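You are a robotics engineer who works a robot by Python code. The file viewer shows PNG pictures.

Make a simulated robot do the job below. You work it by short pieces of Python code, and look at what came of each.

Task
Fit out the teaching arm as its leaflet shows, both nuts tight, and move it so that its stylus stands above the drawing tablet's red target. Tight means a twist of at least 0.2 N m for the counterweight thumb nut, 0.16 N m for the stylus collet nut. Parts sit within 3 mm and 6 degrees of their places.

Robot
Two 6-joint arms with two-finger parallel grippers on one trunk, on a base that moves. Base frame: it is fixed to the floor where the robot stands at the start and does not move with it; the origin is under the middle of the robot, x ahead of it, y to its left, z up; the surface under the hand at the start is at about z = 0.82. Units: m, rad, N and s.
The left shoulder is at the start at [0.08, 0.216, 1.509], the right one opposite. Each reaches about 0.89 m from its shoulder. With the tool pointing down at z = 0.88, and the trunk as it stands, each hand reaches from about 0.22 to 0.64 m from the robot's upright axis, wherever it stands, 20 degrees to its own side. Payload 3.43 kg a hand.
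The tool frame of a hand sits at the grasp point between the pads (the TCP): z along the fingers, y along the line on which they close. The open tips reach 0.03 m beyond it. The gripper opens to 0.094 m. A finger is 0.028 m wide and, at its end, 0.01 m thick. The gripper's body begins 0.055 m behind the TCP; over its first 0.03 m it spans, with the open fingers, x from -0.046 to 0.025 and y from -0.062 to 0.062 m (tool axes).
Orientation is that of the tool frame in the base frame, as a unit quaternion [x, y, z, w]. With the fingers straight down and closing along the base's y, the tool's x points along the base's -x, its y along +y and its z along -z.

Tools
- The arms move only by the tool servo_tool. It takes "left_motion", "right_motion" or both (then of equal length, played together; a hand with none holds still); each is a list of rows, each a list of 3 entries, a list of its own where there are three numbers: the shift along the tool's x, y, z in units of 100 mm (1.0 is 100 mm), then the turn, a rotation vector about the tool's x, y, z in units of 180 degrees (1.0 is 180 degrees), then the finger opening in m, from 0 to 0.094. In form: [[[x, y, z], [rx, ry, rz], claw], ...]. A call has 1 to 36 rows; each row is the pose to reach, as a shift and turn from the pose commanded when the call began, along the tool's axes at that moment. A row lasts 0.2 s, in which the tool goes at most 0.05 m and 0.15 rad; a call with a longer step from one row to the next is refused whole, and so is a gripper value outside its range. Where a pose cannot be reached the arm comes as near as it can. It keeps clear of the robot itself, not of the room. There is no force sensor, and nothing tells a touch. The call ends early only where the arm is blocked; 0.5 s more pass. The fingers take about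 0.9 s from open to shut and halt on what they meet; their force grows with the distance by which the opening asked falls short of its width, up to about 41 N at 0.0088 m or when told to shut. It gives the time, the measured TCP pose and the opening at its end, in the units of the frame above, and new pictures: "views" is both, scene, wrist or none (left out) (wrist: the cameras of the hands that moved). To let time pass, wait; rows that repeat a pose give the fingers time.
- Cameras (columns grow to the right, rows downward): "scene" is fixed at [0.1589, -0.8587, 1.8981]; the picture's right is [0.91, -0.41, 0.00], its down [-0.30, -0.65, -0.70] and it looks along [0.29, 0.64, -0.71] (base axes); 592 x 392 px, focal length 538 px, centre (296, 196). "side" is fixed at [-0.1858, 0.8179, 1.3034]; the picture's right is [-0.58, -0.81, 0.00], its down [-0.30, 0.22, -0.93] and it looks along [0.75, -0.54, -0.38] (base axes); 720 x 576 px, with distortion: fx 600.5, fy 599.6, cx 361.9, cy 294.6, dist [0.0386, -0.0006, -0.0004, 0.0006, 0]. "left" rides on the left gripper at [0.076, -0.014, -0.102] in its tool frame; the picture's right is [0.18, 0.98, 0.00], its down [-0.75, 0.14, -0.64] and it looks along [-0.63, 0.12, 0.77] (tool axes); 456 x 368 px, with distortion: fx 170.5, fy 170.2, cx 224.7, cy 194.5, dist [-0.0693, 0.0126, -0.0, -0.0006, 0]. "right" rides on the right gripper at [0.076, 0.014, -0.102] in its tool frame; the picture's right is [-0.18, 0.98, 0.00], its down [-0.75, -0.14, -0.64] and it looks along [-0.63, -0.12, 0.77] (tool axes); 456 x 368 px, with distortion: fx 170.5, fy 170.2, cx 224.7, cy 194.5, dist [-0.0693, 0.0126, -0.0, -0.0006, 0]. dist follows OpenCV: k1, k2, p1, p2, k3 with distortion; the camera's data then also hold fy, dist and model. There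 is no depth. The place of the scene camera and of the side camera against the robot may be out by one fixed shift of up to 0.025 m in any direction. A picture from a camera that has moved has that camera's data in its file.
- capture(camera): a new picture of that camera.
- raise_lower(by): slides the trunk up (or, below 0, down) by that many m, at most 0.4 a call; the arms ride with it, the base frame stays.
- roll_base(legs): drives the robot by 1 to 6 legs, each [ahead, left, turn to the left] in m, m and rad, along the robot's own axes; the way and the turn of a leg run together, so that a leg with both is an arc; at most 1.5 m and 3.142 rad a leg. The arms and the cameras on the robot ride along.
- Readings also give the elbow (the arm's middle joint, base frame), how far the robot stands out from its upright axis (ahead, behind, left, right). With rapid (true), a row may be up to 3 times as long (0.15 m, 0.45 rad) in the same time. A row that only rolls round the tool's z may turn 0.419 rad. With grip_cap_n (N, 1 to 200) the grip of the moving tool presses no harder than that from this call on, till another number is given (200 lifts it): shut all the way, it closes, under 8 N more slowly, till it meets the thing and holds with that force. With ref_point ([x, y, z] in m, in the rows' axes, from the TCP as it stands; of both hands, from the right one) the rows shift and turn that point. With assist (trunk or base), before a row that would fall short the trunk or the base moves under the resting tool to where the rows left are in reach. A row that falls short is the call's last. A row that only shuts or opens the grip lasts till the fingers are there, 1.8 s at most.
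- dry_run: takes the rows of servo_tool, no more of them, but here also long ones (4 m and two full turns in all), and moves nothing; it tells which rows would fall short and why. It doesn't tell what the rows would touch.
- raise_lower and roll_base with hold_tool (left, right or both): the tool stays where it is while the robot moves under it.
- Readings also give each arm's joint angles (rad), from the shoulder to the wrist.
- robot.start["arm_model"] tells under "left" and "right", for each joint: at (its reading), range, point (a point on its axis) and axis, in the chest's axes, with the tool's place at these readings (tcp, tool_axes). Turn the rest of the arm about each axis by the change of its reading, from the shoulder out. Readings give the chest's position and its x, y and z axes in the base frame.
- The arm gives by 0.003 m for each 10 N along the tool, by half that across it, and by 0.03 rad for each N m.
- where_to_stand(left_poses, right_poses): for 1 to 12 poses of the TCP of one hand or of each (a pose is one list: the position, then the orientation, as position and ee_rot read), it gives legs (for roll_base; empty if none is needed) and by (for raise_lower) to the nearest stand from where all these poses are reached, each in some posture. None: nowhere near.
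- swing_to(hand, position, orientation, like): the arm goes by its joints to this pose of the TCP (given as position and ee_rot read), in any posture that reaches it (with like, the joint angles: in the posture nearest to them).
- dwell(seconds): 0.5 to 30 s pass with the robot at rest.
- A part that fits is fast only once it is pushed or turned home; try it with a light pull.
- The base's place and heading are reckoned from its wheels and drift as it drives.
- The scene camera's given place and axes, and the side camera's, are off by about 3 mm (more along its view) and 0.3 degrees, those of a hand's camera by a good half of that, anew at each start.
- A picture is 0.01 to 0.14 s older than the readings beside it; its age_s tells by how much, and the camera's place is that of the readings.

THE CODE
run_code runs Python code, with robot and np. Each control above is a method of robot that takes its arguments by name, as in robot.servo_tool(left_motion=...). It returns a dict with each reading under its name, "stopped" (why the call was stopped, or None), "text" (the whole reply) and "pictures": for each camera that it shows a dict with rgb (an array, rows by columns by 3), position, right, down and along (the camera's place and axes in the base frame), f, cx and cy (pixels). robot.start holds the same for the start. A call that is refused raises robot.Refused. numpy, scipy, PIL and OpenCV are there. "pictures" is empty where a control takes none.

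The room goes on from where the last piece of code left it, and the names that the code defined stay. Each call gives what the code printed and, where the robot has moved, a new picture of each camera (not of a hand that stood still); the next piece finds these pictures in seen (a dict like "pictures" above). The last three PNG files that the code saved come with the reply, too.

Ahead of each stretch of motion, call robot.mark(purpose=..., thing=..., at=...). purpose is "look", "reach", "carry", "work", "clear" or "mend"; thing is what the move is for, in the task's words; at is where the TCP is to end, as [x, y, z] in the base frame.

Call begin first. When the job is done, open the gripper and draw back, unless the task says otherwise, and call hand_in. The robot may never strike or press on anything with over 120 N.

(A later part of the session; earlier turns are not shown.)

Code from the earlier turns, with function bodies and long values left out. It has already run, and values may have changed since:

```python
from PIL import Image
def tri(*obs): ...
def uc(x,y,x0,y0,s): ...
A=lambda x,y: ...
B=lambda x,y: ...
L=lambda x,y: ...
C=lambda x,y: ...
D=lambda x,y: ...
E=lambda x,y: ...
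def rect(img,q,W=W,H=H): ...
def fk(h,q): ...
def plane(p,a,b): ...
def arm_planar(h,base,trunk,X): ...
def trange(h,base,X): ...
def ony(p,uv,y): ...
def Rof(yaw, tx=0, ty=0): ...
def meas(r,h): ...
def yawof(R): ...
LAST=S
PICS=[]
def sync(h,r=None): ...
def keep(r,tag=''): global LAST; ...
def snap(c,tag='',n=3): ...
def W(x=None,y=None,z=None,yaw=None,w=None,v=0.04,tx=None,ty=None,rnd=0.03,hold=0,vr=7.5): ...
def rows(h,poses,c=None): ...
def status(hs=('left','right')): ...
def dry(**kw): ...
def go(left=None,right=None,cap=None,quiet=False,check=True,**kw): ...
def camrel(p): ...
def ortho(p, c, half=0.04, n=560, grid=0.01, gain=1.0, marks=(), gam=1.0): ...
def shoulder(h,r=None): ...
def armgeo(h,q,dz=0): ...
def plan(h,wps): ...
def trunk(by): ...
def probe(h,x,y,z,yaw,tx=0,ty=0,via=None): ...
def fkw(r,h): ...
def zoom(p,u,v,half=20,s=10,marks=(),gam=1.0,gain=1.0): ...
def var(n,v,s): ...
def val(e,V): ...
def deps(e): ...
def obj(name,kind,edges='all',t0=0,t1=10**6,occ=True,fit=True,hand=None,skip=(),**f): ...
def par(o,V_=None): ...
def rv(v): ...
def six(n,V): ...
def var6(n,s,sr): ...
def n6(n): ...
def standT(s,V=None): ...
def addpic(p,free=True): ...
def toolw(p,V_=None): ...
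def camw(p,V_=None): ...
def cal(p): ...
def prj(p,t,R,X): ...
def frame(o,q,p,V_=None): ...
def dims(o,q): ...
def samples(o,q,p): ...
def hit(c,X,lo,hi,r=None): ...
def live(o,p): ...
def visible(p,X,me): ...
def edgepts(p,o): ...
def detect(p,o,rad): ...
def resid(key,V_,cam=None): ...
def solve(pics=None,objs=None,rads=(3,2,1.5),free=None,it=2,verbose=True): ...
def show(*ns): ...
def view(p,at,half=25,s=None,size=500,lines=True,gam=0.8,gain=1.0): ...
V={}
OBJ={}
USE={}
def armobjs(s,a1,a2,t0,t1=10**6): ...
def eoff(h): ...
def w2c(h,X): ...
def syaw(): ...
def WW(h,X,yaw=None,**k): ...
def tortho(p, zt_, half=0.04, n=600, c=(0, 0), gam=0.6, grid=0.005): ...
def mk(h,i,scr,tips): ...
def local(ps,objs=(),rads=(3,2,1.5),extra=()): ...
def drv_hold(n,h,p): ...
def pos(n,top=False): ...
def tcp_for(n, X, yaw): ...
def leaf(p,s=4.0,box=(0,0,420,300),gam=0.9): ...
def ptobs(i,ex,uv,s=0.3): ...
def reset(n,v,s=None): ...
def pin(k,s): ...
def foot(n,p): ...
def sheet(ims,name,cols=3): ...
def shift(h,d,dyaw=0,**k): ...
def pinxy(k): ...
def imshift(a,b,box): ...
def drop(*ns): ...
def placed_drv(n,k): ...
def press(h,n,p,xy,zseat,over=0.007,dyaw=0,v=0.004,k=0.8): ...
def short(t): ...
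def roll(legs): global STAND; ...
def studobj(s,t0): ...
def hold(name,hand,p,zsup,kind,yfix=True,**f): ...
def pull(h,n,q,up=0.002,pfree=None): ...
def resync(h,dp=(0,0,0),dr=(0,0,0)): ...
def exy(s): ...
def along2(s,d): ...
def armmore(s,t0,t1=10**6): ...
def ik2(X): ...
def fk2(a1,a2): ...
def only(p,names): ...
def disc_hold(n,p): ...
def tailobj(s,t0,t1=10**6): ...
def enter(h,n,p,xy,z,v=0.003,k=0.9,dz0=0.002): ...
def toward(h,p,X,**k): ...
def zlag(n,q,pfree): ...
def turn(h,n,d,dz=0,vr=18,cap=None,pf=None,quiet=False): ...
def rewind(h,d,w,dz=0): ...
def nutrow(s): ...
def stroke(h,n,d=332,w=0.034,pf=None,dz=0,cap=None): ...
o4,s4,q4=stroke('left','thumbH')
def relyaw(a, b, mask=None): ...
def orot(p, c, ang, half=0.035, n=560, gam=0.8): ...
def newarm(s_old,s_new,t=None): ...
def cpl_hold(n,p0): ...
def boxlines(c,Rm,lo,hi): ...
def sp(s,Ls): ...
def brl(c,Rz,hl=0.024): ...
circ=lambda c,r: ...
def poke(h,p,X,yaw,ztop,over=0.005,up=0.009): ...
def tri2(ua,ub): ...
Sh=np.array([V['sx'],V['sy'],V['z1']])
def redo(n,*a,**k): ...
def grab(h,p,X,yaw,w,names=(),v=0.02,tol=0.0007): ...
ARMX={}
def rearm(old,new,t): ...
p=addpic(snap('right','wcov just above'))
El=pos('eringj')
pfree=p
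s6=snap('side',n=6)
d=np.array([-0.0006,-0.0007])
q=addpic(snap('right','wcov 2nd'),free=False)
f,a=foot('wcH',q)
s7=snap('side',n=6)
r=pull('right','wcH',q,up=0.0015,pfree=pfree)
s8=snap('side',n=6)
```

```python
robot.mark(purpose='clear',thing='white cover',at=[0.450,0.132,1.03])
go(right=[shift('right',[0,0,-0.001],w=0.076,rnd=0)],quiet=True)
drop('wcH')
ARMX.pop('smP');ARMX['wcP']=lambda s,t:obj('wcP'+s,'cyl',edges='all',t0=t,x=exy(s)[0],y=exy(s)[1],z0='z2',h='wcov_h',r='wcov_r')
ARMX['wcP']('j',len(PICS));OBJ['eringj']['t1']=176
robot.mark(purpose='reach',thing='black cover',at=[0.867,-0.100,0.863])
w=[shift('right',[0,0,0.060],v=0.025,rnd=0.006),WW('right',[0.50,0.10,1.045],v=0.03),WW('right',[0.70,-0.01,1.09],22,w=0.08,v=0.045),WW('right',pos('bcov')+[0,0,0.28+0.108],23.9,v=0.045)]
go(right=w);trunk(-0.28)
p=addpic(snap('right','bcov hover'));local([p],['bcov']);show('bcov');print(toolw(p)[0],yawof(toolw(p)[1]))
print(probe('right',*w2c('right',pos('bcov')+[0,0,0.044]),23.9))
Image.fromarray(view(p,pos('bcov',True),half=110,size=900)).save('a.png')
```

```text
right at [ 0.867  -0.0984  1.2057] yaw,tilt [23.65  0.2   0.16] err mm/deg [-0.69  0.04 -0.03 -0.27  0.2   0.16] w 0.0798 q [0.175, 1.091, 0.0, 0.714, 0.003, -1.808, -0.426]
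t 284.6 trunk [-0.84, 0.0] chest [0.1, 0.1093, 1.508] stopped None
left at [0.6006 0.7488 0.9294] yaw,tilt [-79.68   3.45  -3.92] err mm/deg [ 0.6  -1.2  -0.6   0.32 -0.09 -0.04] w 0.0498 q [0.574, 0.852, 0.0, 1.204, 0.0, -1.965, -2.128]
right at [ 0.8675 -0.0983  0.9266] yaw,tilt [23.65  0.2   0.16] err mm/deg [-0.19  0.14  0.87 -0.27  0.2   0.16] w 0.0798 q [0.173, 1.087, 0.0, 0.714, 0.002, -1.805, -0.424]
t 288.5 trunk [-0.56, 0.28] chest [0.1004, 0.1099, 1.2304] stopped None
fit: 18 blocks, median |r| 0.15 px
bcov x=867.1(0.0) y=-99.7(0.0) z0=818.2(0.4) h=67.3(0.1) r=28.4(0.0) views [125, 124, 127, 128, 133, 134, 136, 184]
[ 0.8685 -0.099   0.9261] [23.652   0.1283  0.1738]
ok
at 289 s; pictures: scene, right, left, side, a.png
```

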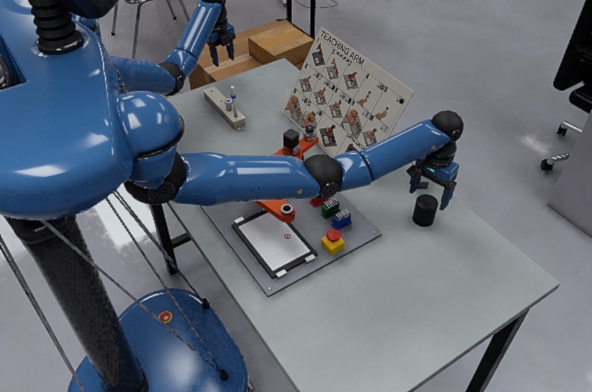

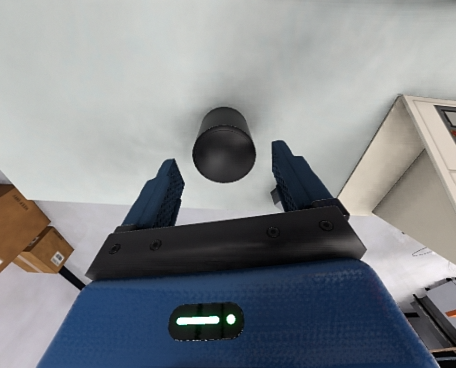

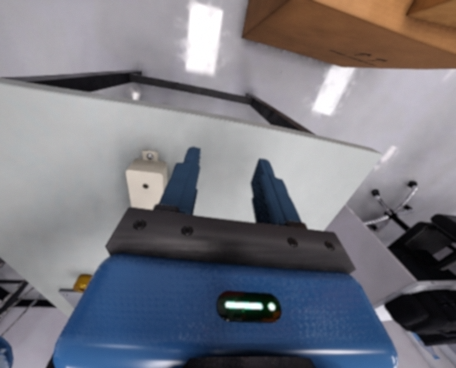

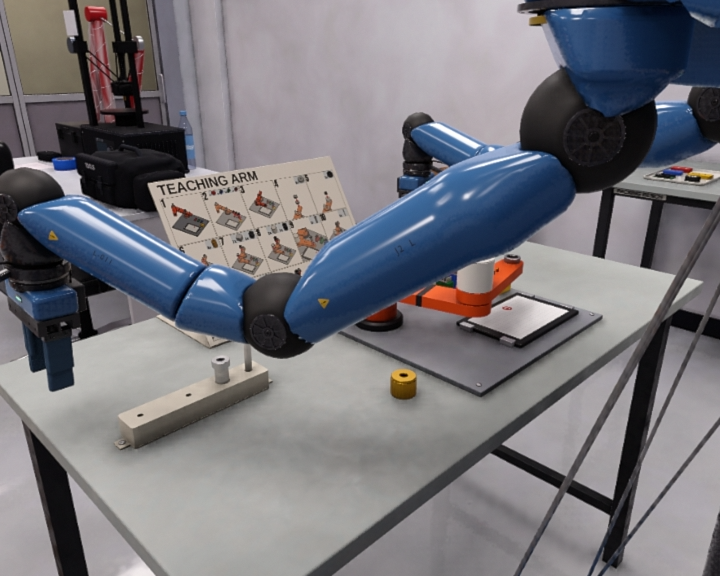

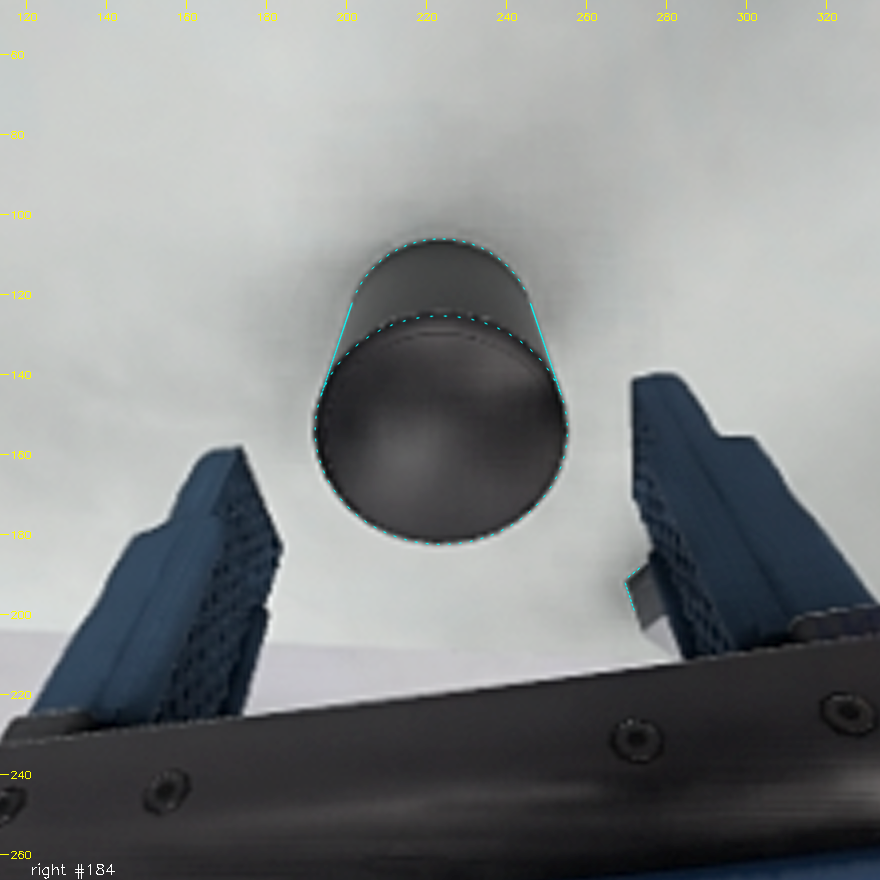

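```python
q=grab('right',p,pos('bcov')+[0,0,0.05],23.9,0.074,['bcov'])
go(right=[W(w=0)],quiet=True);print(LAST['right_width'])
p0=addpic(snap('right','bcov grip'),free=False);OBJ['bcov']['t1']=p0['id']
hold('bcH','right',p0,'zt','cyl',r='bcov_r',h='bcov_h',yfix=False)
local([p0],['bcH']);show('bcH')
robot.mark(purpose='carry',thing='black cover to the shoulder',at=[0.615,0.205,0.961])
trunk(0.28)
X=tcp_for('bcH',Sh+[0,0,0.071],23.9);print(X)
go(right=[WW('right',X+[0.025,-0.03,0.022],v=0.045,rnd=0.015),WW('right',X,23.9,v=0.015)])
p=addpic(snap('right','bcov above shoulder'));local([p0,p],['bcH']);show('bcH');f,a=foot('bcH',p);print(f,a,(Sh-f)*1000,yawof(toolw(p)[1]))
s5=snap('side',n=6);uv=prj(s4,*camw(s4),f[None]+np.array([[0,0,0],[0,0,-0.01]]))
sheet([view(p,Sh+[0,0,0.06],half=70,size=700),zoom(s5,uv[0,0],uv[0,1],40,9,marks=uv)],'a.png',3)
```

```text
fit: 19 blocks, median |r| 0.16 px
at [ 0.8668 -0.0993  0.8675] [23.9906  0.1914  0.3595] off [ 0.3113 -0.3522  0.6982]
0.0572
fit: 1 blocks, median |r| 0.23 px
bcH z0=-49.4(0.5) r=28.4(0.0) h=67.2(0.1) x=-0.3(0.2) y=-0.5(0.1) views [186]
left at [0.5998 0.7488 1.2086] yaw,tilt [-79.68   3.36  -3.85] err mm/deg [-0.2  -1.2  -1.4   0.32 -0.17  0.04] w 0.0498 q [0.576, 0.855, 0.0, 1.204, 0.0, -1.967, -2.128]
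right at [ 0.8672 -0.0973  1.146 ] yaw,tilt [24.01  0.26  0.41] err mm/deg [ 0.89  1.81 -1.84 -0.16  0.26  0.41] w 0.0572 q [0.173, 1.063, 0.0, 0.585, 0.002, -1.653, -0.431]
t 295.6 trunk [-0.84, 0.0] chest [0.0993, 0.1099, 1.5067] stopped None
[0.6154 0.2055 1.0315]
right at [0.6153 0.2071 1.0301] yaw,tilt [24.01  0.26  0.41] err mm/deg [-0.41  0.61 -0.79  0.09  0.26  0.41] w 0.0572 q [-0.475, 0.428, 0.0, 1.391, 0.003, -1.824, 0.216]
t 298.3 trunk [-0.84, 0.0] chest [0.0998, 0.1113, 1.5082] stopped None
fit: 16 blocks, median |r| 0.28 px
bcH z0=-49.6(0.4) r=28.4(0.0) h=67.2(0.1) x=-0.2(0.2) y=-0.5(0.1) views [186, 187]
[0.6148 0.2066 0.9819] 23.99985088924121 [  0.4284  -1.6396 -70.8406] [23.9994  0.0235  0.3671]
at 298 s; pictures: scene, right, left, side, a.png
```

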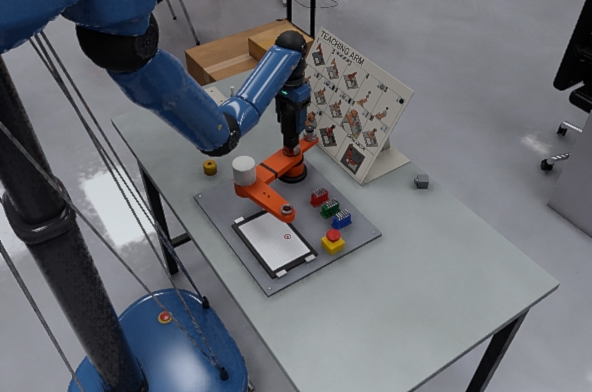

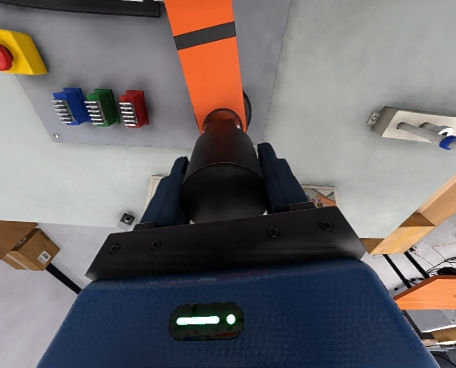

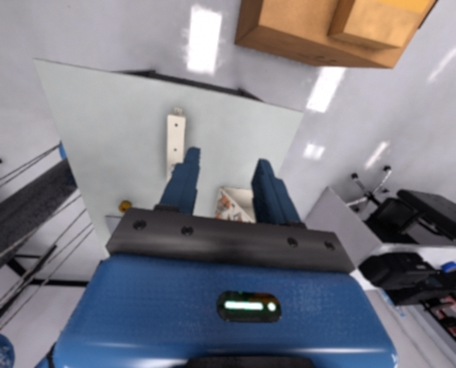

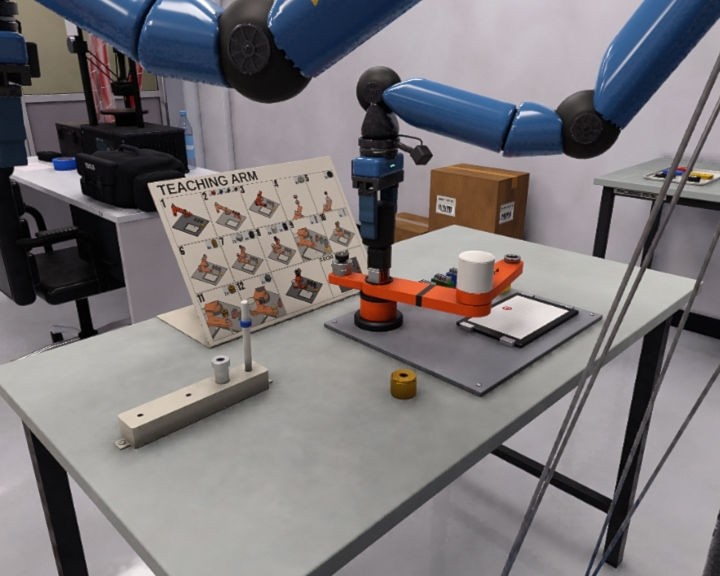

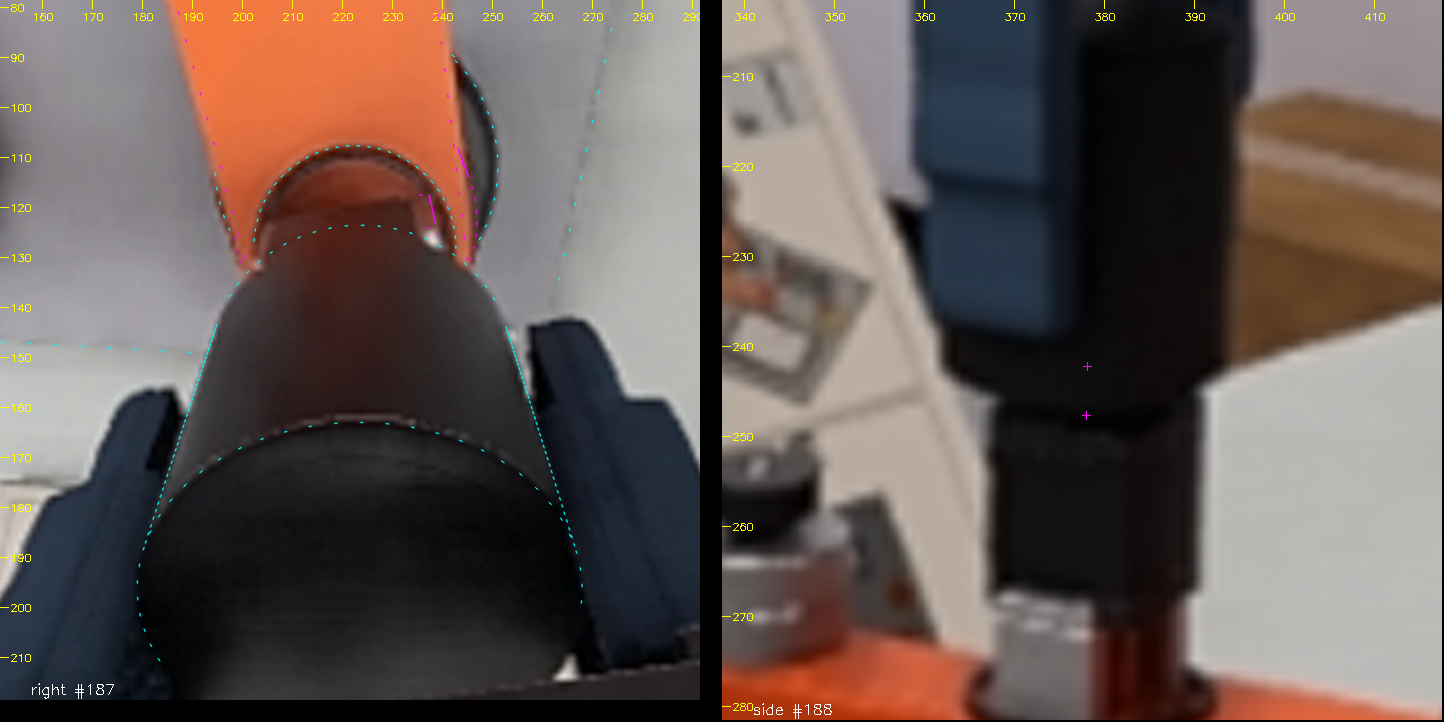

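```python
pa=p;OBJ['bmPj']['t1']=187
go(right=[shift('right',[*((Sh-f)[:2]*0.9),-0.004],v=0.003,rnd=0.002),shift('right',[*((Sh-f)[:2]*0.9),V['z1']+0.008-f[2]],v=0.011)],quiet=True)
OBJ['sringj']['t1']=len(PICS)
p=addpic(snap('right','bcov just above'));local([pa,p]);f,a=foot('bcH',p);print(f,a,(Sh-f)*1000,yawof(toolw(p)[1]),zlag('',p,pa))
s5=snap('side',n=6)
sheet([view(p,Sh+[0,0,0.02],half=45,size=700),zoom(s5,378,270,25,14)],'a.png',3)
```

```text
fit: 25 blocks, median |r| 0.32 px
[0.6158 0.2054 0.9183] 24.054686313566677 [-0.5003 -0.4401 -7.2737] [24.0539  0.1371  0.4133] -0.0007817951693498415
at 300 s; pictures: scene, right, side, a.png
```

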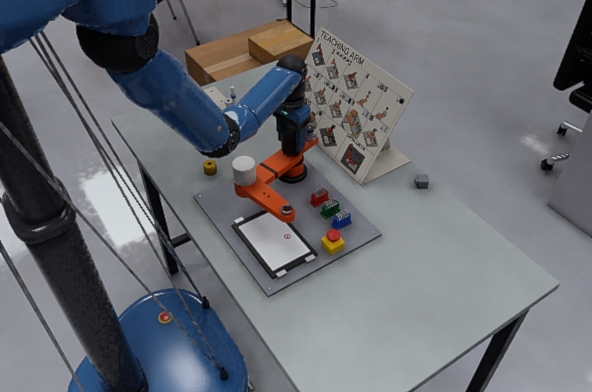

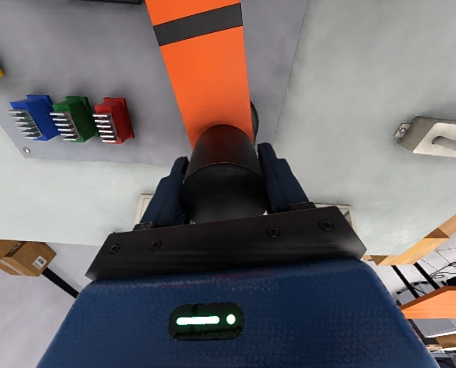

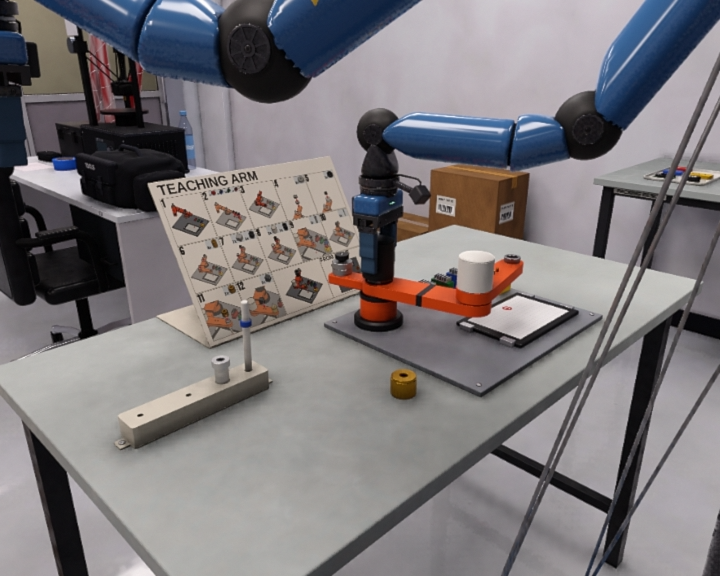

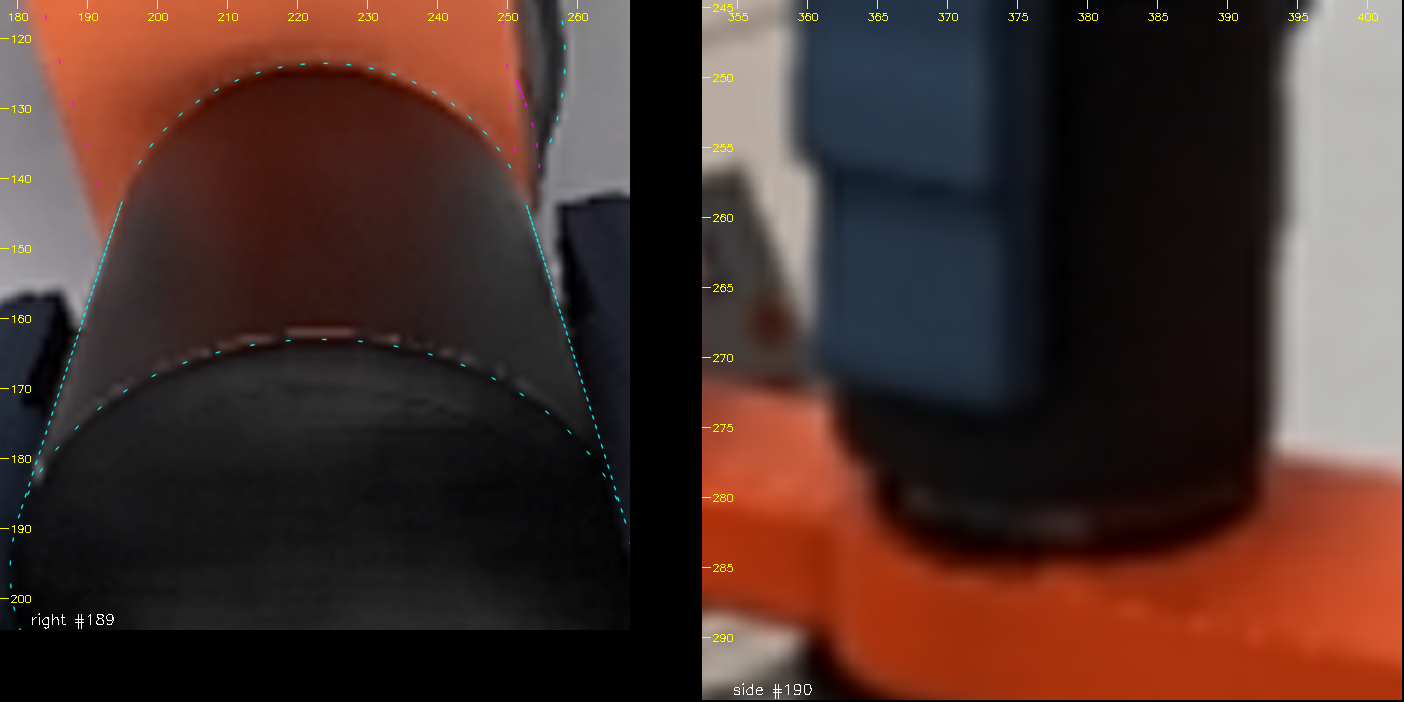

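```python
pfree=p
robot.mark(purpose='work',thing='press the black cover home',at=[0.615,0.205,0.961])
d=(Sh-f)[:2]*1.3
go(right=[shift('right',[*d,-0.001],v=0.0013,rnd=0),shift('right',[*d,V['z1']-0.0045-f[2]],v=0.003)],quiet=True)
q=addpic(snap('right','bcov pressed'),free=False);local([q]);f,a=foot('bcH',q);print('above link',f[2]-V['z1'],(Sh-f)[:2]*1000,a,yawof(toolw(q)[1]),zlag('',q,pfree))
s7=snap('side',n=6)
sheet([zoom(s5,378,270,25,14),zoom(s7,378,270,25,14)],'a.png',3)
```

```text
fit: 10 blocks, median |r| 0.36 px
above link -0.001166285882750362 [0.7812 0.6398] 24.07496899980338 [24.0744  0.2307  0.3082] 0.0033350105103706618
at 302 s; pictures: scene, right, side, a.png
```

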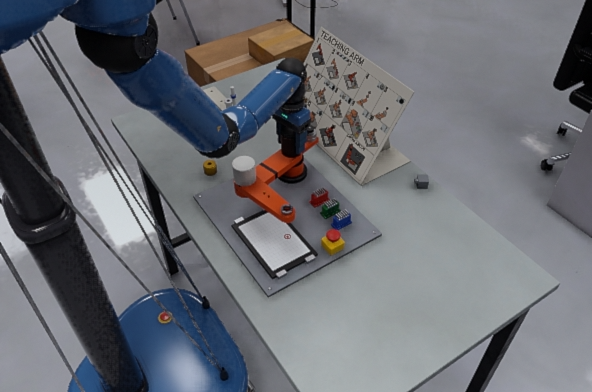

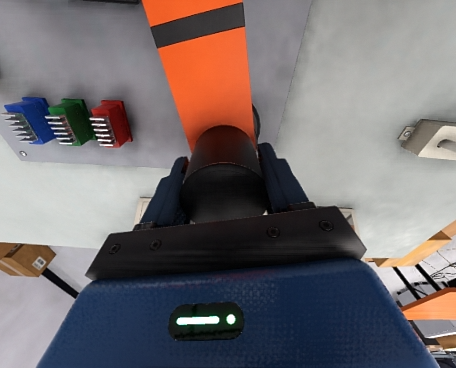

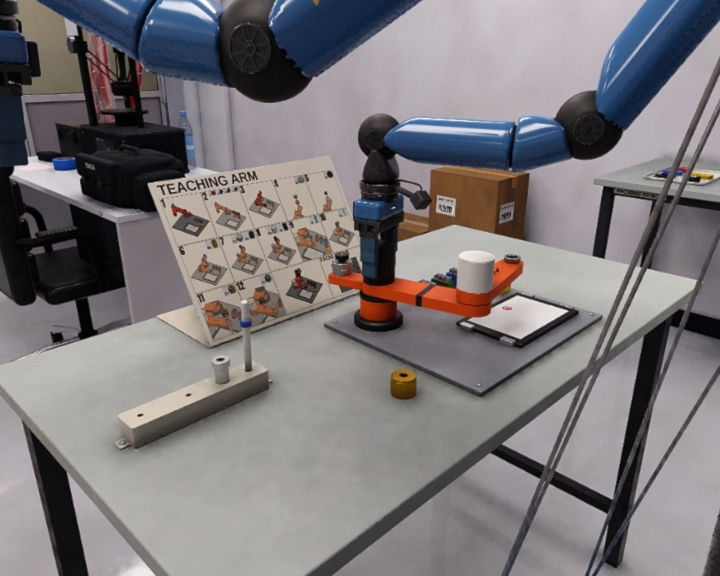

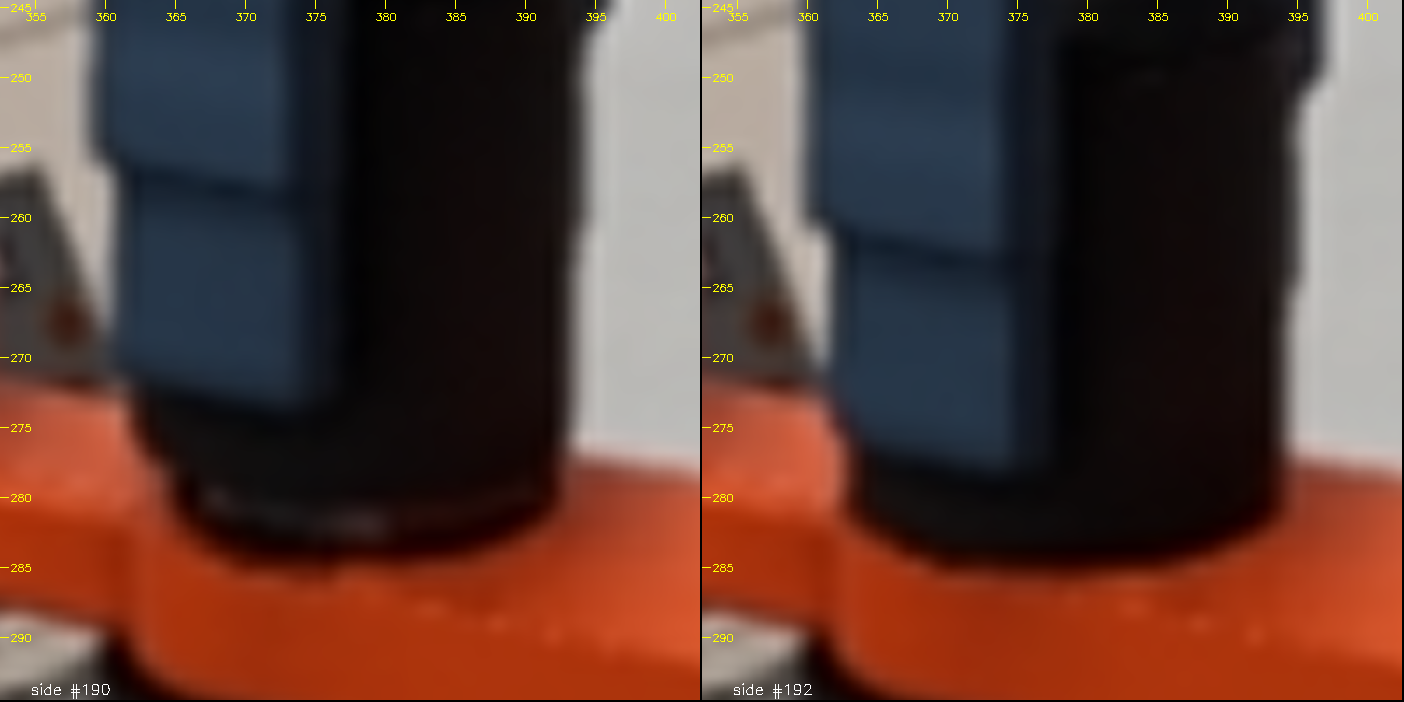

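```python
go(right=[shift('right',[0,0,-0.004],v=0.004)],quiet=True)
r=pull('right','bcH',q,up=0.0015,pfree=pfree);print(yawof(toolw(r)[1]),zlag('',r,pfree),foot('bcH',r)[0][2]-V['z1'])
```

```text
fit: 10 blocks, median |r| 0.35 px
rise under pull mm -0.00
[24.0547  0.2154  0.3519] -0.0015052709109288909 -0.0011712226657649705
at 303 s; pictures: scene, side
```

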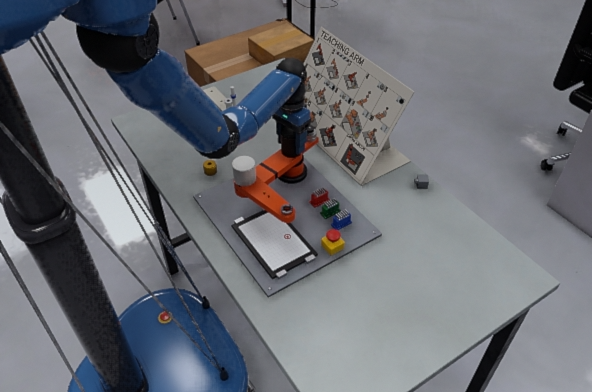

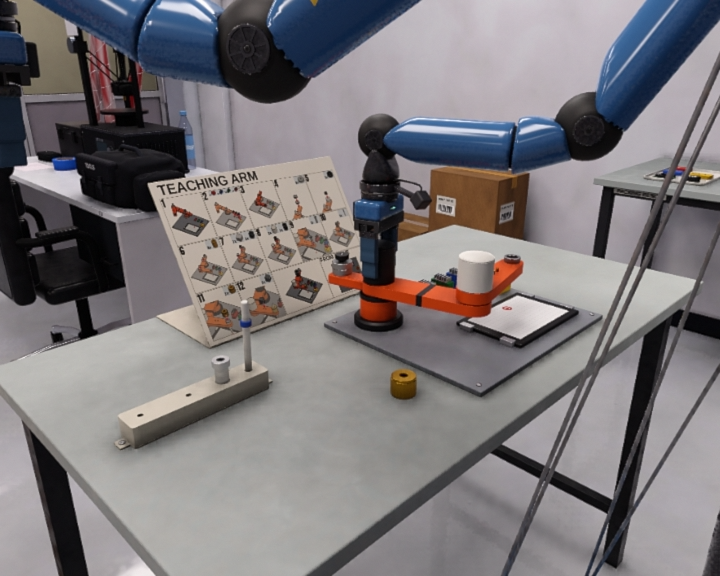

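```python
sL=addpic(snap('side',n=10));only(sL,[])
a=leaf(sL,s=3.6,box=(0,90,420,300))
Image.fromarray(a).save('a.png')
ims=[leaf(USE[i],s=2.2,box=(0,90,420,300)) for i in (129,161,167,131)]
Image.fromarray(np.vstack([np.hstack(ims[:2]),np.hstack(ims[2:])])).save('b.png')
```

```text
at 303 s; pictures: a.png, b.png
```

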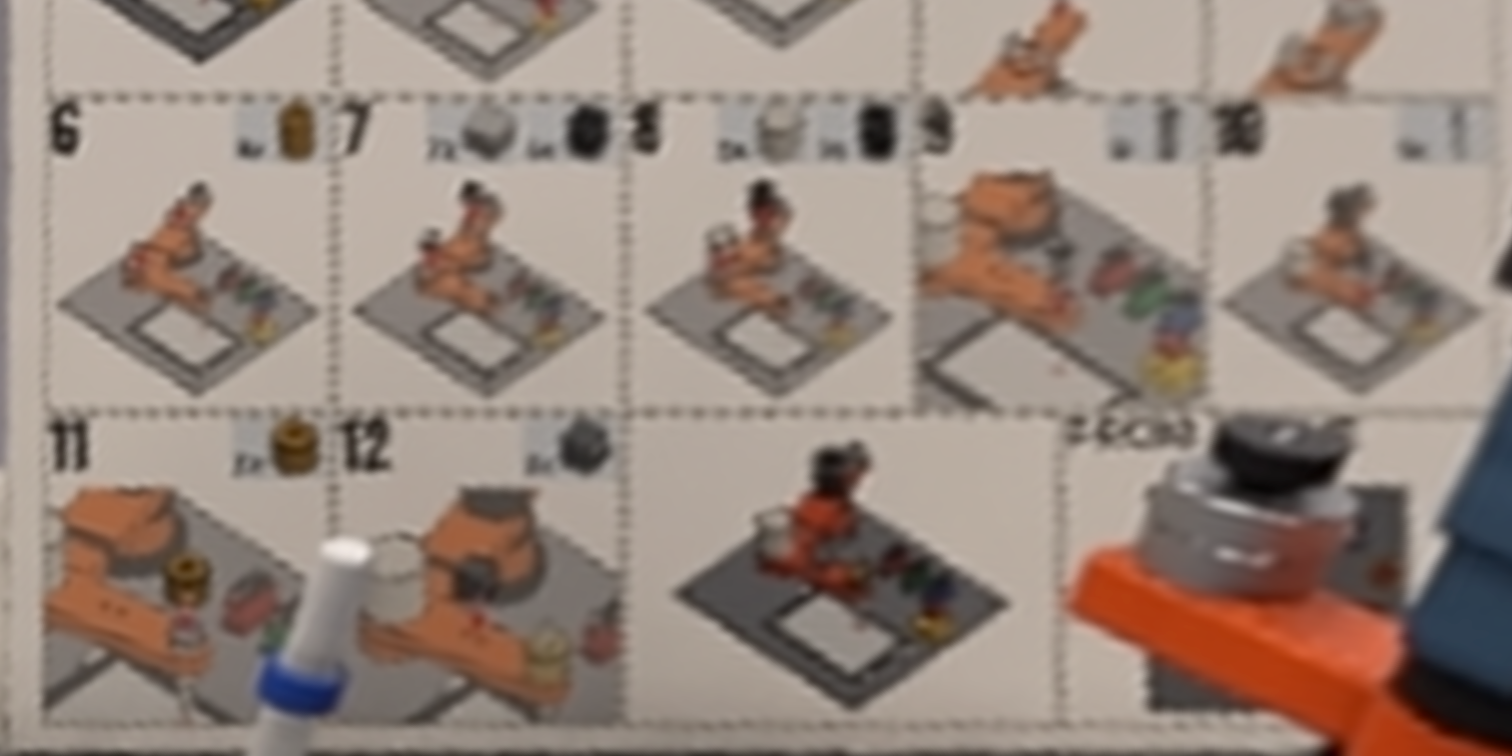

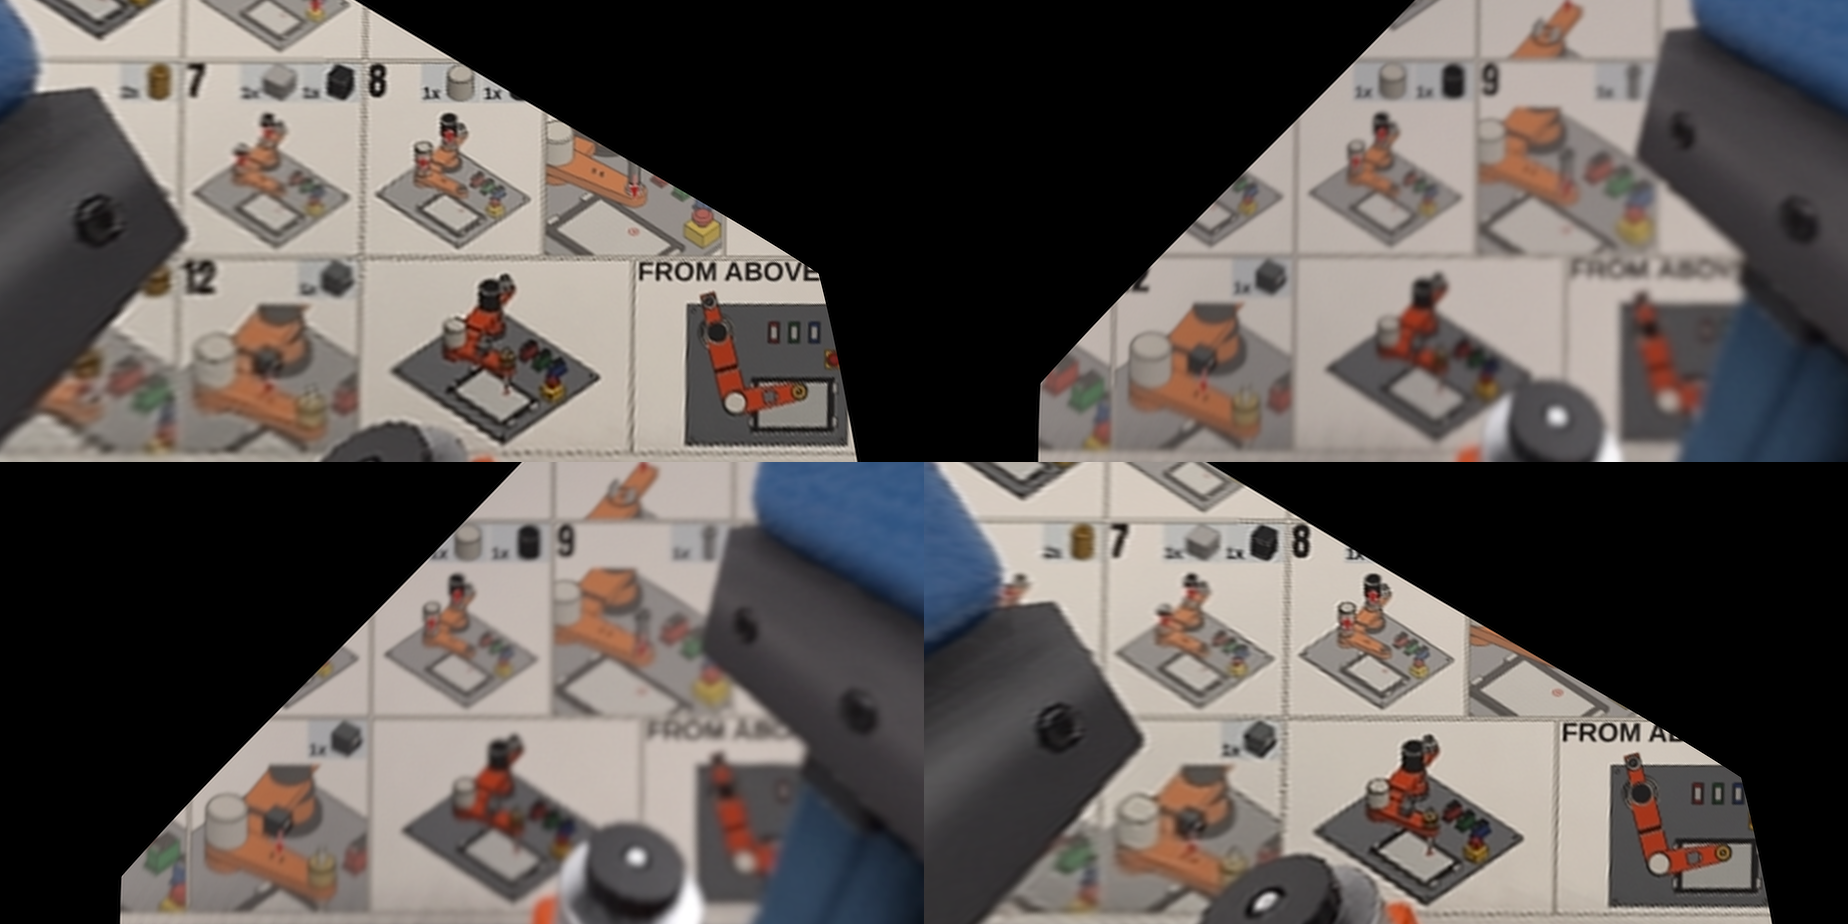

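```python
robot.mark(purpose='clear',thing='black cover',at=[0.66,-0.35,1.10])
go(right=[shift('right',[0,0,-0.001],w=0.076,rnd=0)],quiet=True)
drop('bcH')
ARMX.pop('bmP');obj('bcP','cyl',edges='all',t0=len(PICS),x='sx',y='sy',z0='z1',h='bcov_h',r='bcov_r')
robot.mark(purpose='reach',thing='collet (right hand draws aside)',at=[0.545,0.543,0.908])
wr=[shift('right',[0,0,0.075],v=0.025,rnd=0.012),WW('right',[0.66,0.0,1.09],v=0.04,w=0.06),WW('right',[0.66,-0.35,1.10],10,v=0.04)]
wl=[WW('left',[0.56,0.58,1.07],35,w=0.04,vr=8.2),WW('left',pos('colh',True)+[0,0,0.085],70,v=0.025,vr=8.2)]
go(left=wl,right=wr)
p=addpic(snap('left','collet hover'));local([p],['colh','colb']);print(toolw(p)[0],yawof(toolw(p)[1]));show('colh','colb')
Rg=pos('ringj',True)
for z in (1.09,1.10,1.11): print(z,probe('left',*w2c('left',[Rg[0],Rg[1],z]),70,via=[0.58,0.1,1.05]))
print(probe('left',*w2c('left',[Rg[0],Rg[1],0.96]),70,via=[0.58,0.1,1.05]))
print('nut',probe('left',*w2c('left',pos('cnut')+[0,0,0.04]),20,via=[0.45,0.35,1.0]))
Image.fromarray(view(p,pos('colh',True),half=110,size=900)).save('a.png')
```

```text
left at [0.542  0.5417 0.9688] yaw,tilt [70.05 -0.16  0.03] err mm/deg [-2.85 -3.16 -0.9   0.02 -0.16  0.03] w 0.0406 q [0.318, 0.262, 0.0, 1.447, 0.003, -1.71, 0.745]
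right at [ 0.6605 -0.3497  1.0984] yaw,tilt [ 9.98 -1.13 -1.59] err mm/deg [-0.08 -0.52 -1.18 -0.04 -0.13  0.14] w 0.0598 q [0.684, 0.497, 0.0, 1.497, -0.003, -1.96, -0.7]
t 308.0 trunk [-0.84, 0.0] chest [0.0994, 0.1095, 1.5069] stopped None
fit: 54 blocks, median |r| 0.23 px
[0.5435 0.5414 0.9693] [70.0953 -0.0981 -0.0722]
colh x=545.4(0.0) y=543.1(0.0) z0=875.6(0.2) h=9.4(0.2) r=12.6(0.0) views [141, 174, 176, 178, 180, 182, 187, 195]
colb x=545.4(0.0) y=543.1(0.0) z0=850.6 h=25.0 r=10.0(0.1) views [137, 135, 174, 176, 178, 180, 182, 187]
1.09 ok
1.1 ok
1.11 ll short: row 2 (row 2: joint 5 at its end (1 is at the shoulder); short by 0.02 m and 0.0 rad; no clear posture reaches the last pose from here; it does with the base -0.071 m ahead and 0.071 to the left; it does with the tool turned by [-0.087, -0.244, 0.0] rad about the base axes; with assist the robot looks for a place from which the rows are in reach)
ok
nut ok
at 308 s; pictures: scene, right, left, side, a.png
```

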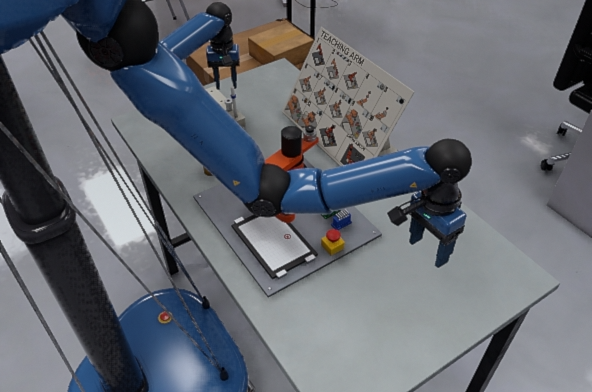

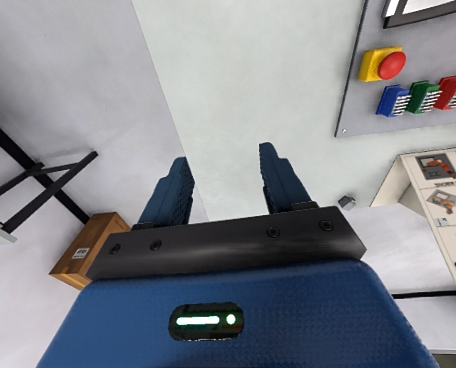

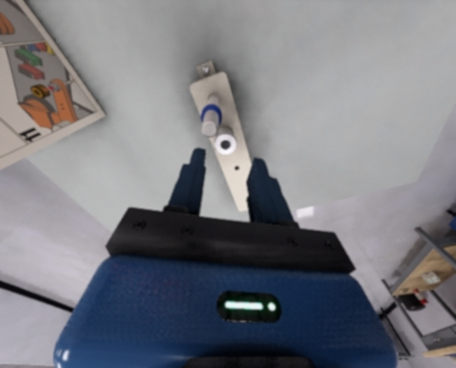

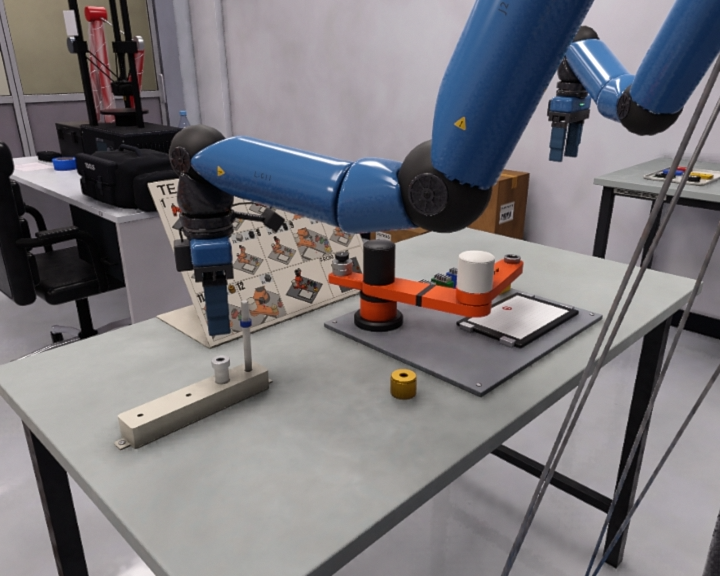

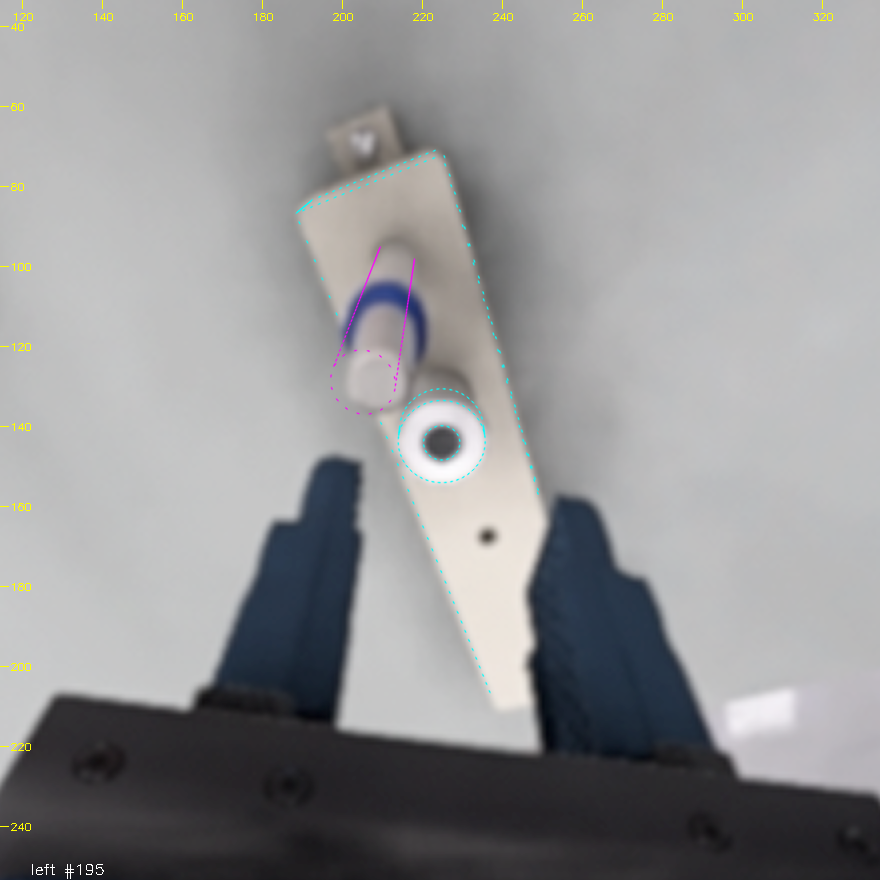

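```python
pC=p
OBJ['sty']['t1']=137
obj('styC','cyl',edges='all',t0=137,x=(0.550,0.003),y=(0.498,0.003),z0=(0.9215,0.002),h=(0.009,0.002),r=(0.0075,0.001))
obj('styT','cyl',edges='ts',t0=137,x=(0.5495,0.003),y=(0.498,0.003),z0='styC_z0+styC_h',h=(0.031,0.002),r=(0.0047,0.0005))
obj('styB','cyl',edges='s',t0=137,x=(0.551,0.003),y=(0.498,0.003),z0='zt+rack_h',h=0.03,r='styT_r')
for i in(137,141):USE[i]['only']|={'styC','styT','styB'}
local([USE[137],USE[141],pC],['styC','styT','styB'],rads=(4,2.5,1.5));show('styC','styT','styB')
q=grab('left',pC,pos('colh')+[0,0,0.0325],70,0.036,['colh','styC','styT']);show('styC','styT','styB','colh')
sheet([view(pC,pos('styC'),half=40,size=600),view(q,pos('colh',True),half=60,size=600),view(USE[137],pos('styC'),half=35,size=600)],'a.png',3)
```

```text
fit: 12 blocks, median |r| 0.23 px
styC x=549.3(0.2) y=498.2(0.2) z0=925.4(0.3) h=8.7(0.3) r=8.0(0.1) views [137, 141, 195]
styT x=548.8(0.2) y=497.7(0.2) z0=934.1 h=28.8(0.3) r=5.2(0.1) views [137, 141, 195]
styB x=551.0(0.2) y=498.6(0.1) z0=850.6 h=30.0 r=5.2(0.1) views [137, 141, 195]
fit: 70 blocks, median |r| 0.24 px
at [0.5468 0.5442 0.9074] [70.1137 -0.1973  0.1072] off [-1.3605 -1.104   0.7148]
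styC x=549.3(0.1) y=498.3(0.1) z0=925.6(0.2) h=8.5(0.3) r=8.0(0.1) views [137, 141, 195, 196]
styT x=548.6(0.1) y=497.7(0.1) z0=934.1 h=28.7(0.3) r=5.2(0.0) views [137, 141, 195, 196]
styB x=551.0(0.2) y=498.6(0.1) z0=850.6 h=30.0 r=5.2(0.0) views [137, 141, 195, 196]
colh x=545.4(0.0) y=543.1(0.0) z0=875.6(0.2) h=9.4(0.2) r=12.6(0.0) views [178, 180, 182, 187, 137, 141, 195, 196]
at 309 s; pictures: scene, left, side, a.png
```

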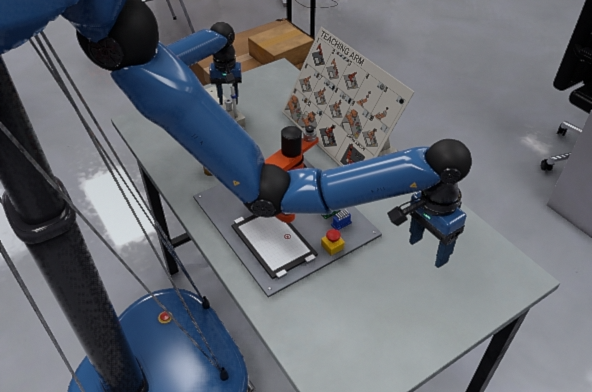

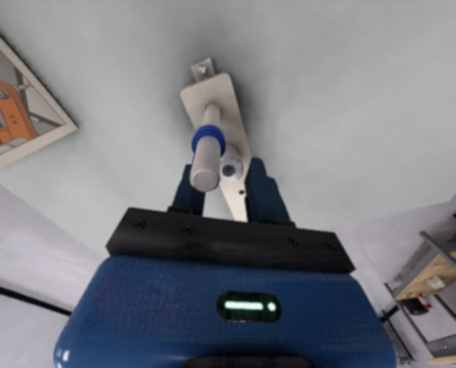

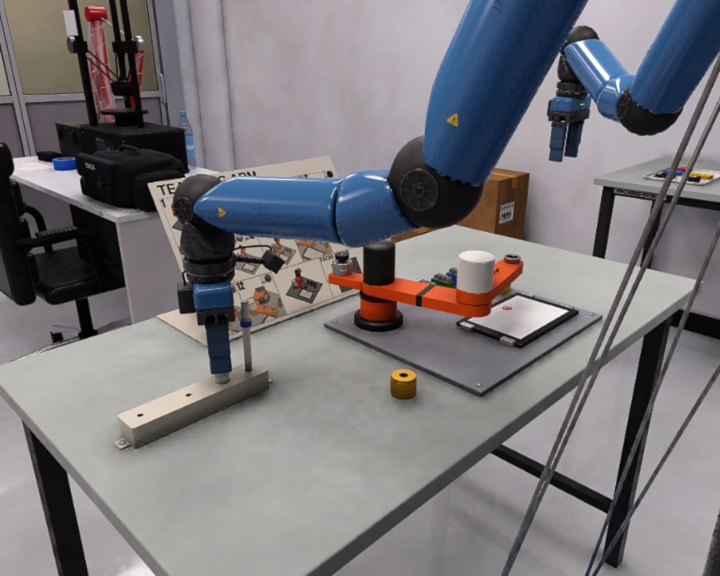

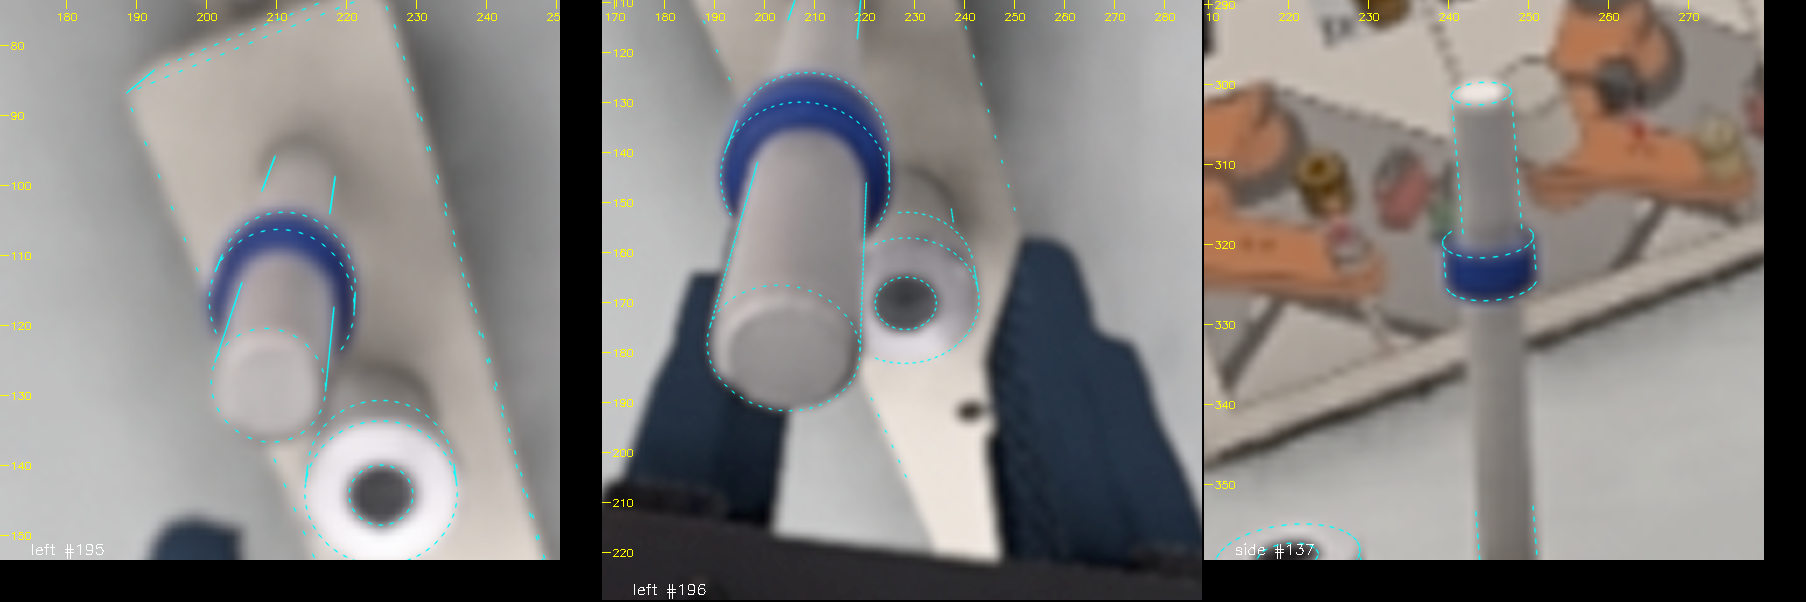

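```python
d=[-0.0009,-0.0007,0.0003]
go(left=[shift('left',d,w=0.031,rnd=0),shift('left',d,w=0)],quiet=True);print(LAST['left_width'])
p0=addpic(snap('left','collet grip'),free=False)
for k in('colh','colb','colo'):OBJ[k]['t1']=p0['id']
hold('clH','left',p0,'colh_z0','cyl',r='colh_r',h='colh_h',yfix=False)
obj('clHo','cyl',edges='t',hand='left',occ=False,t0=p0['id'],x='clH_x',y='clH_y',z0='clH_z0+colh_h',h=0,r='colo_r')
local([p0],['clH']);show('clH')
robot.mark(purpose='carry',thing='collet to the forearm ring',at=[0.503,-0.020,0.974])
go(left=[shift('left',[0,0,0.03],v=0.008,rnd=0),shift('left',[0,0,0.075],v=0.02)],quiet=True)
p1=addpic(snap('left','collet lifted'));local([p0,p1],['clH']);show('clH');f,a=foot('clH',p1);print(f,a)
s5=snap('side',n=6);uv=prj(s4,*camw(s4),f[None]+np.array([[0,0,-0.01*i] for i in range(7)]));print(uv)
sheet([zoom(s5,uv[3,0],uv[3,1]+10,40,11,marks=uv),view(p1,f,half=60,size=880)],'a.png',2)
```

```text
0.0239
fit: 6 blocks, median |r| 0.27 px
clH z0=-32.1(0.3) r=12.6(0.0) h=9.4(0.2) x=-0.2(0.3) y=-0.4(0.2) views [197]
fit: 12 blocks, median |r| 0.28 px
clH z0=-32.0(0.3) r=12.6(0.0) h=9.4(0.2) x=-0.2(0.2) y=-0.2(0.1) views [197, 198]
[0.5455 0.5417 0.9508] 70.13702237343574
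[[216.7017 316.9189]
 [217.3481 323.4416]
 [217.9876 329.9067]
 [218.6202 336.3152]
 [219.2462 342.668 ]
 [219.8655 348.9659]
 [220.4784 355.2099]]
at 312 s; pictures: scene, left, side, a.png
```

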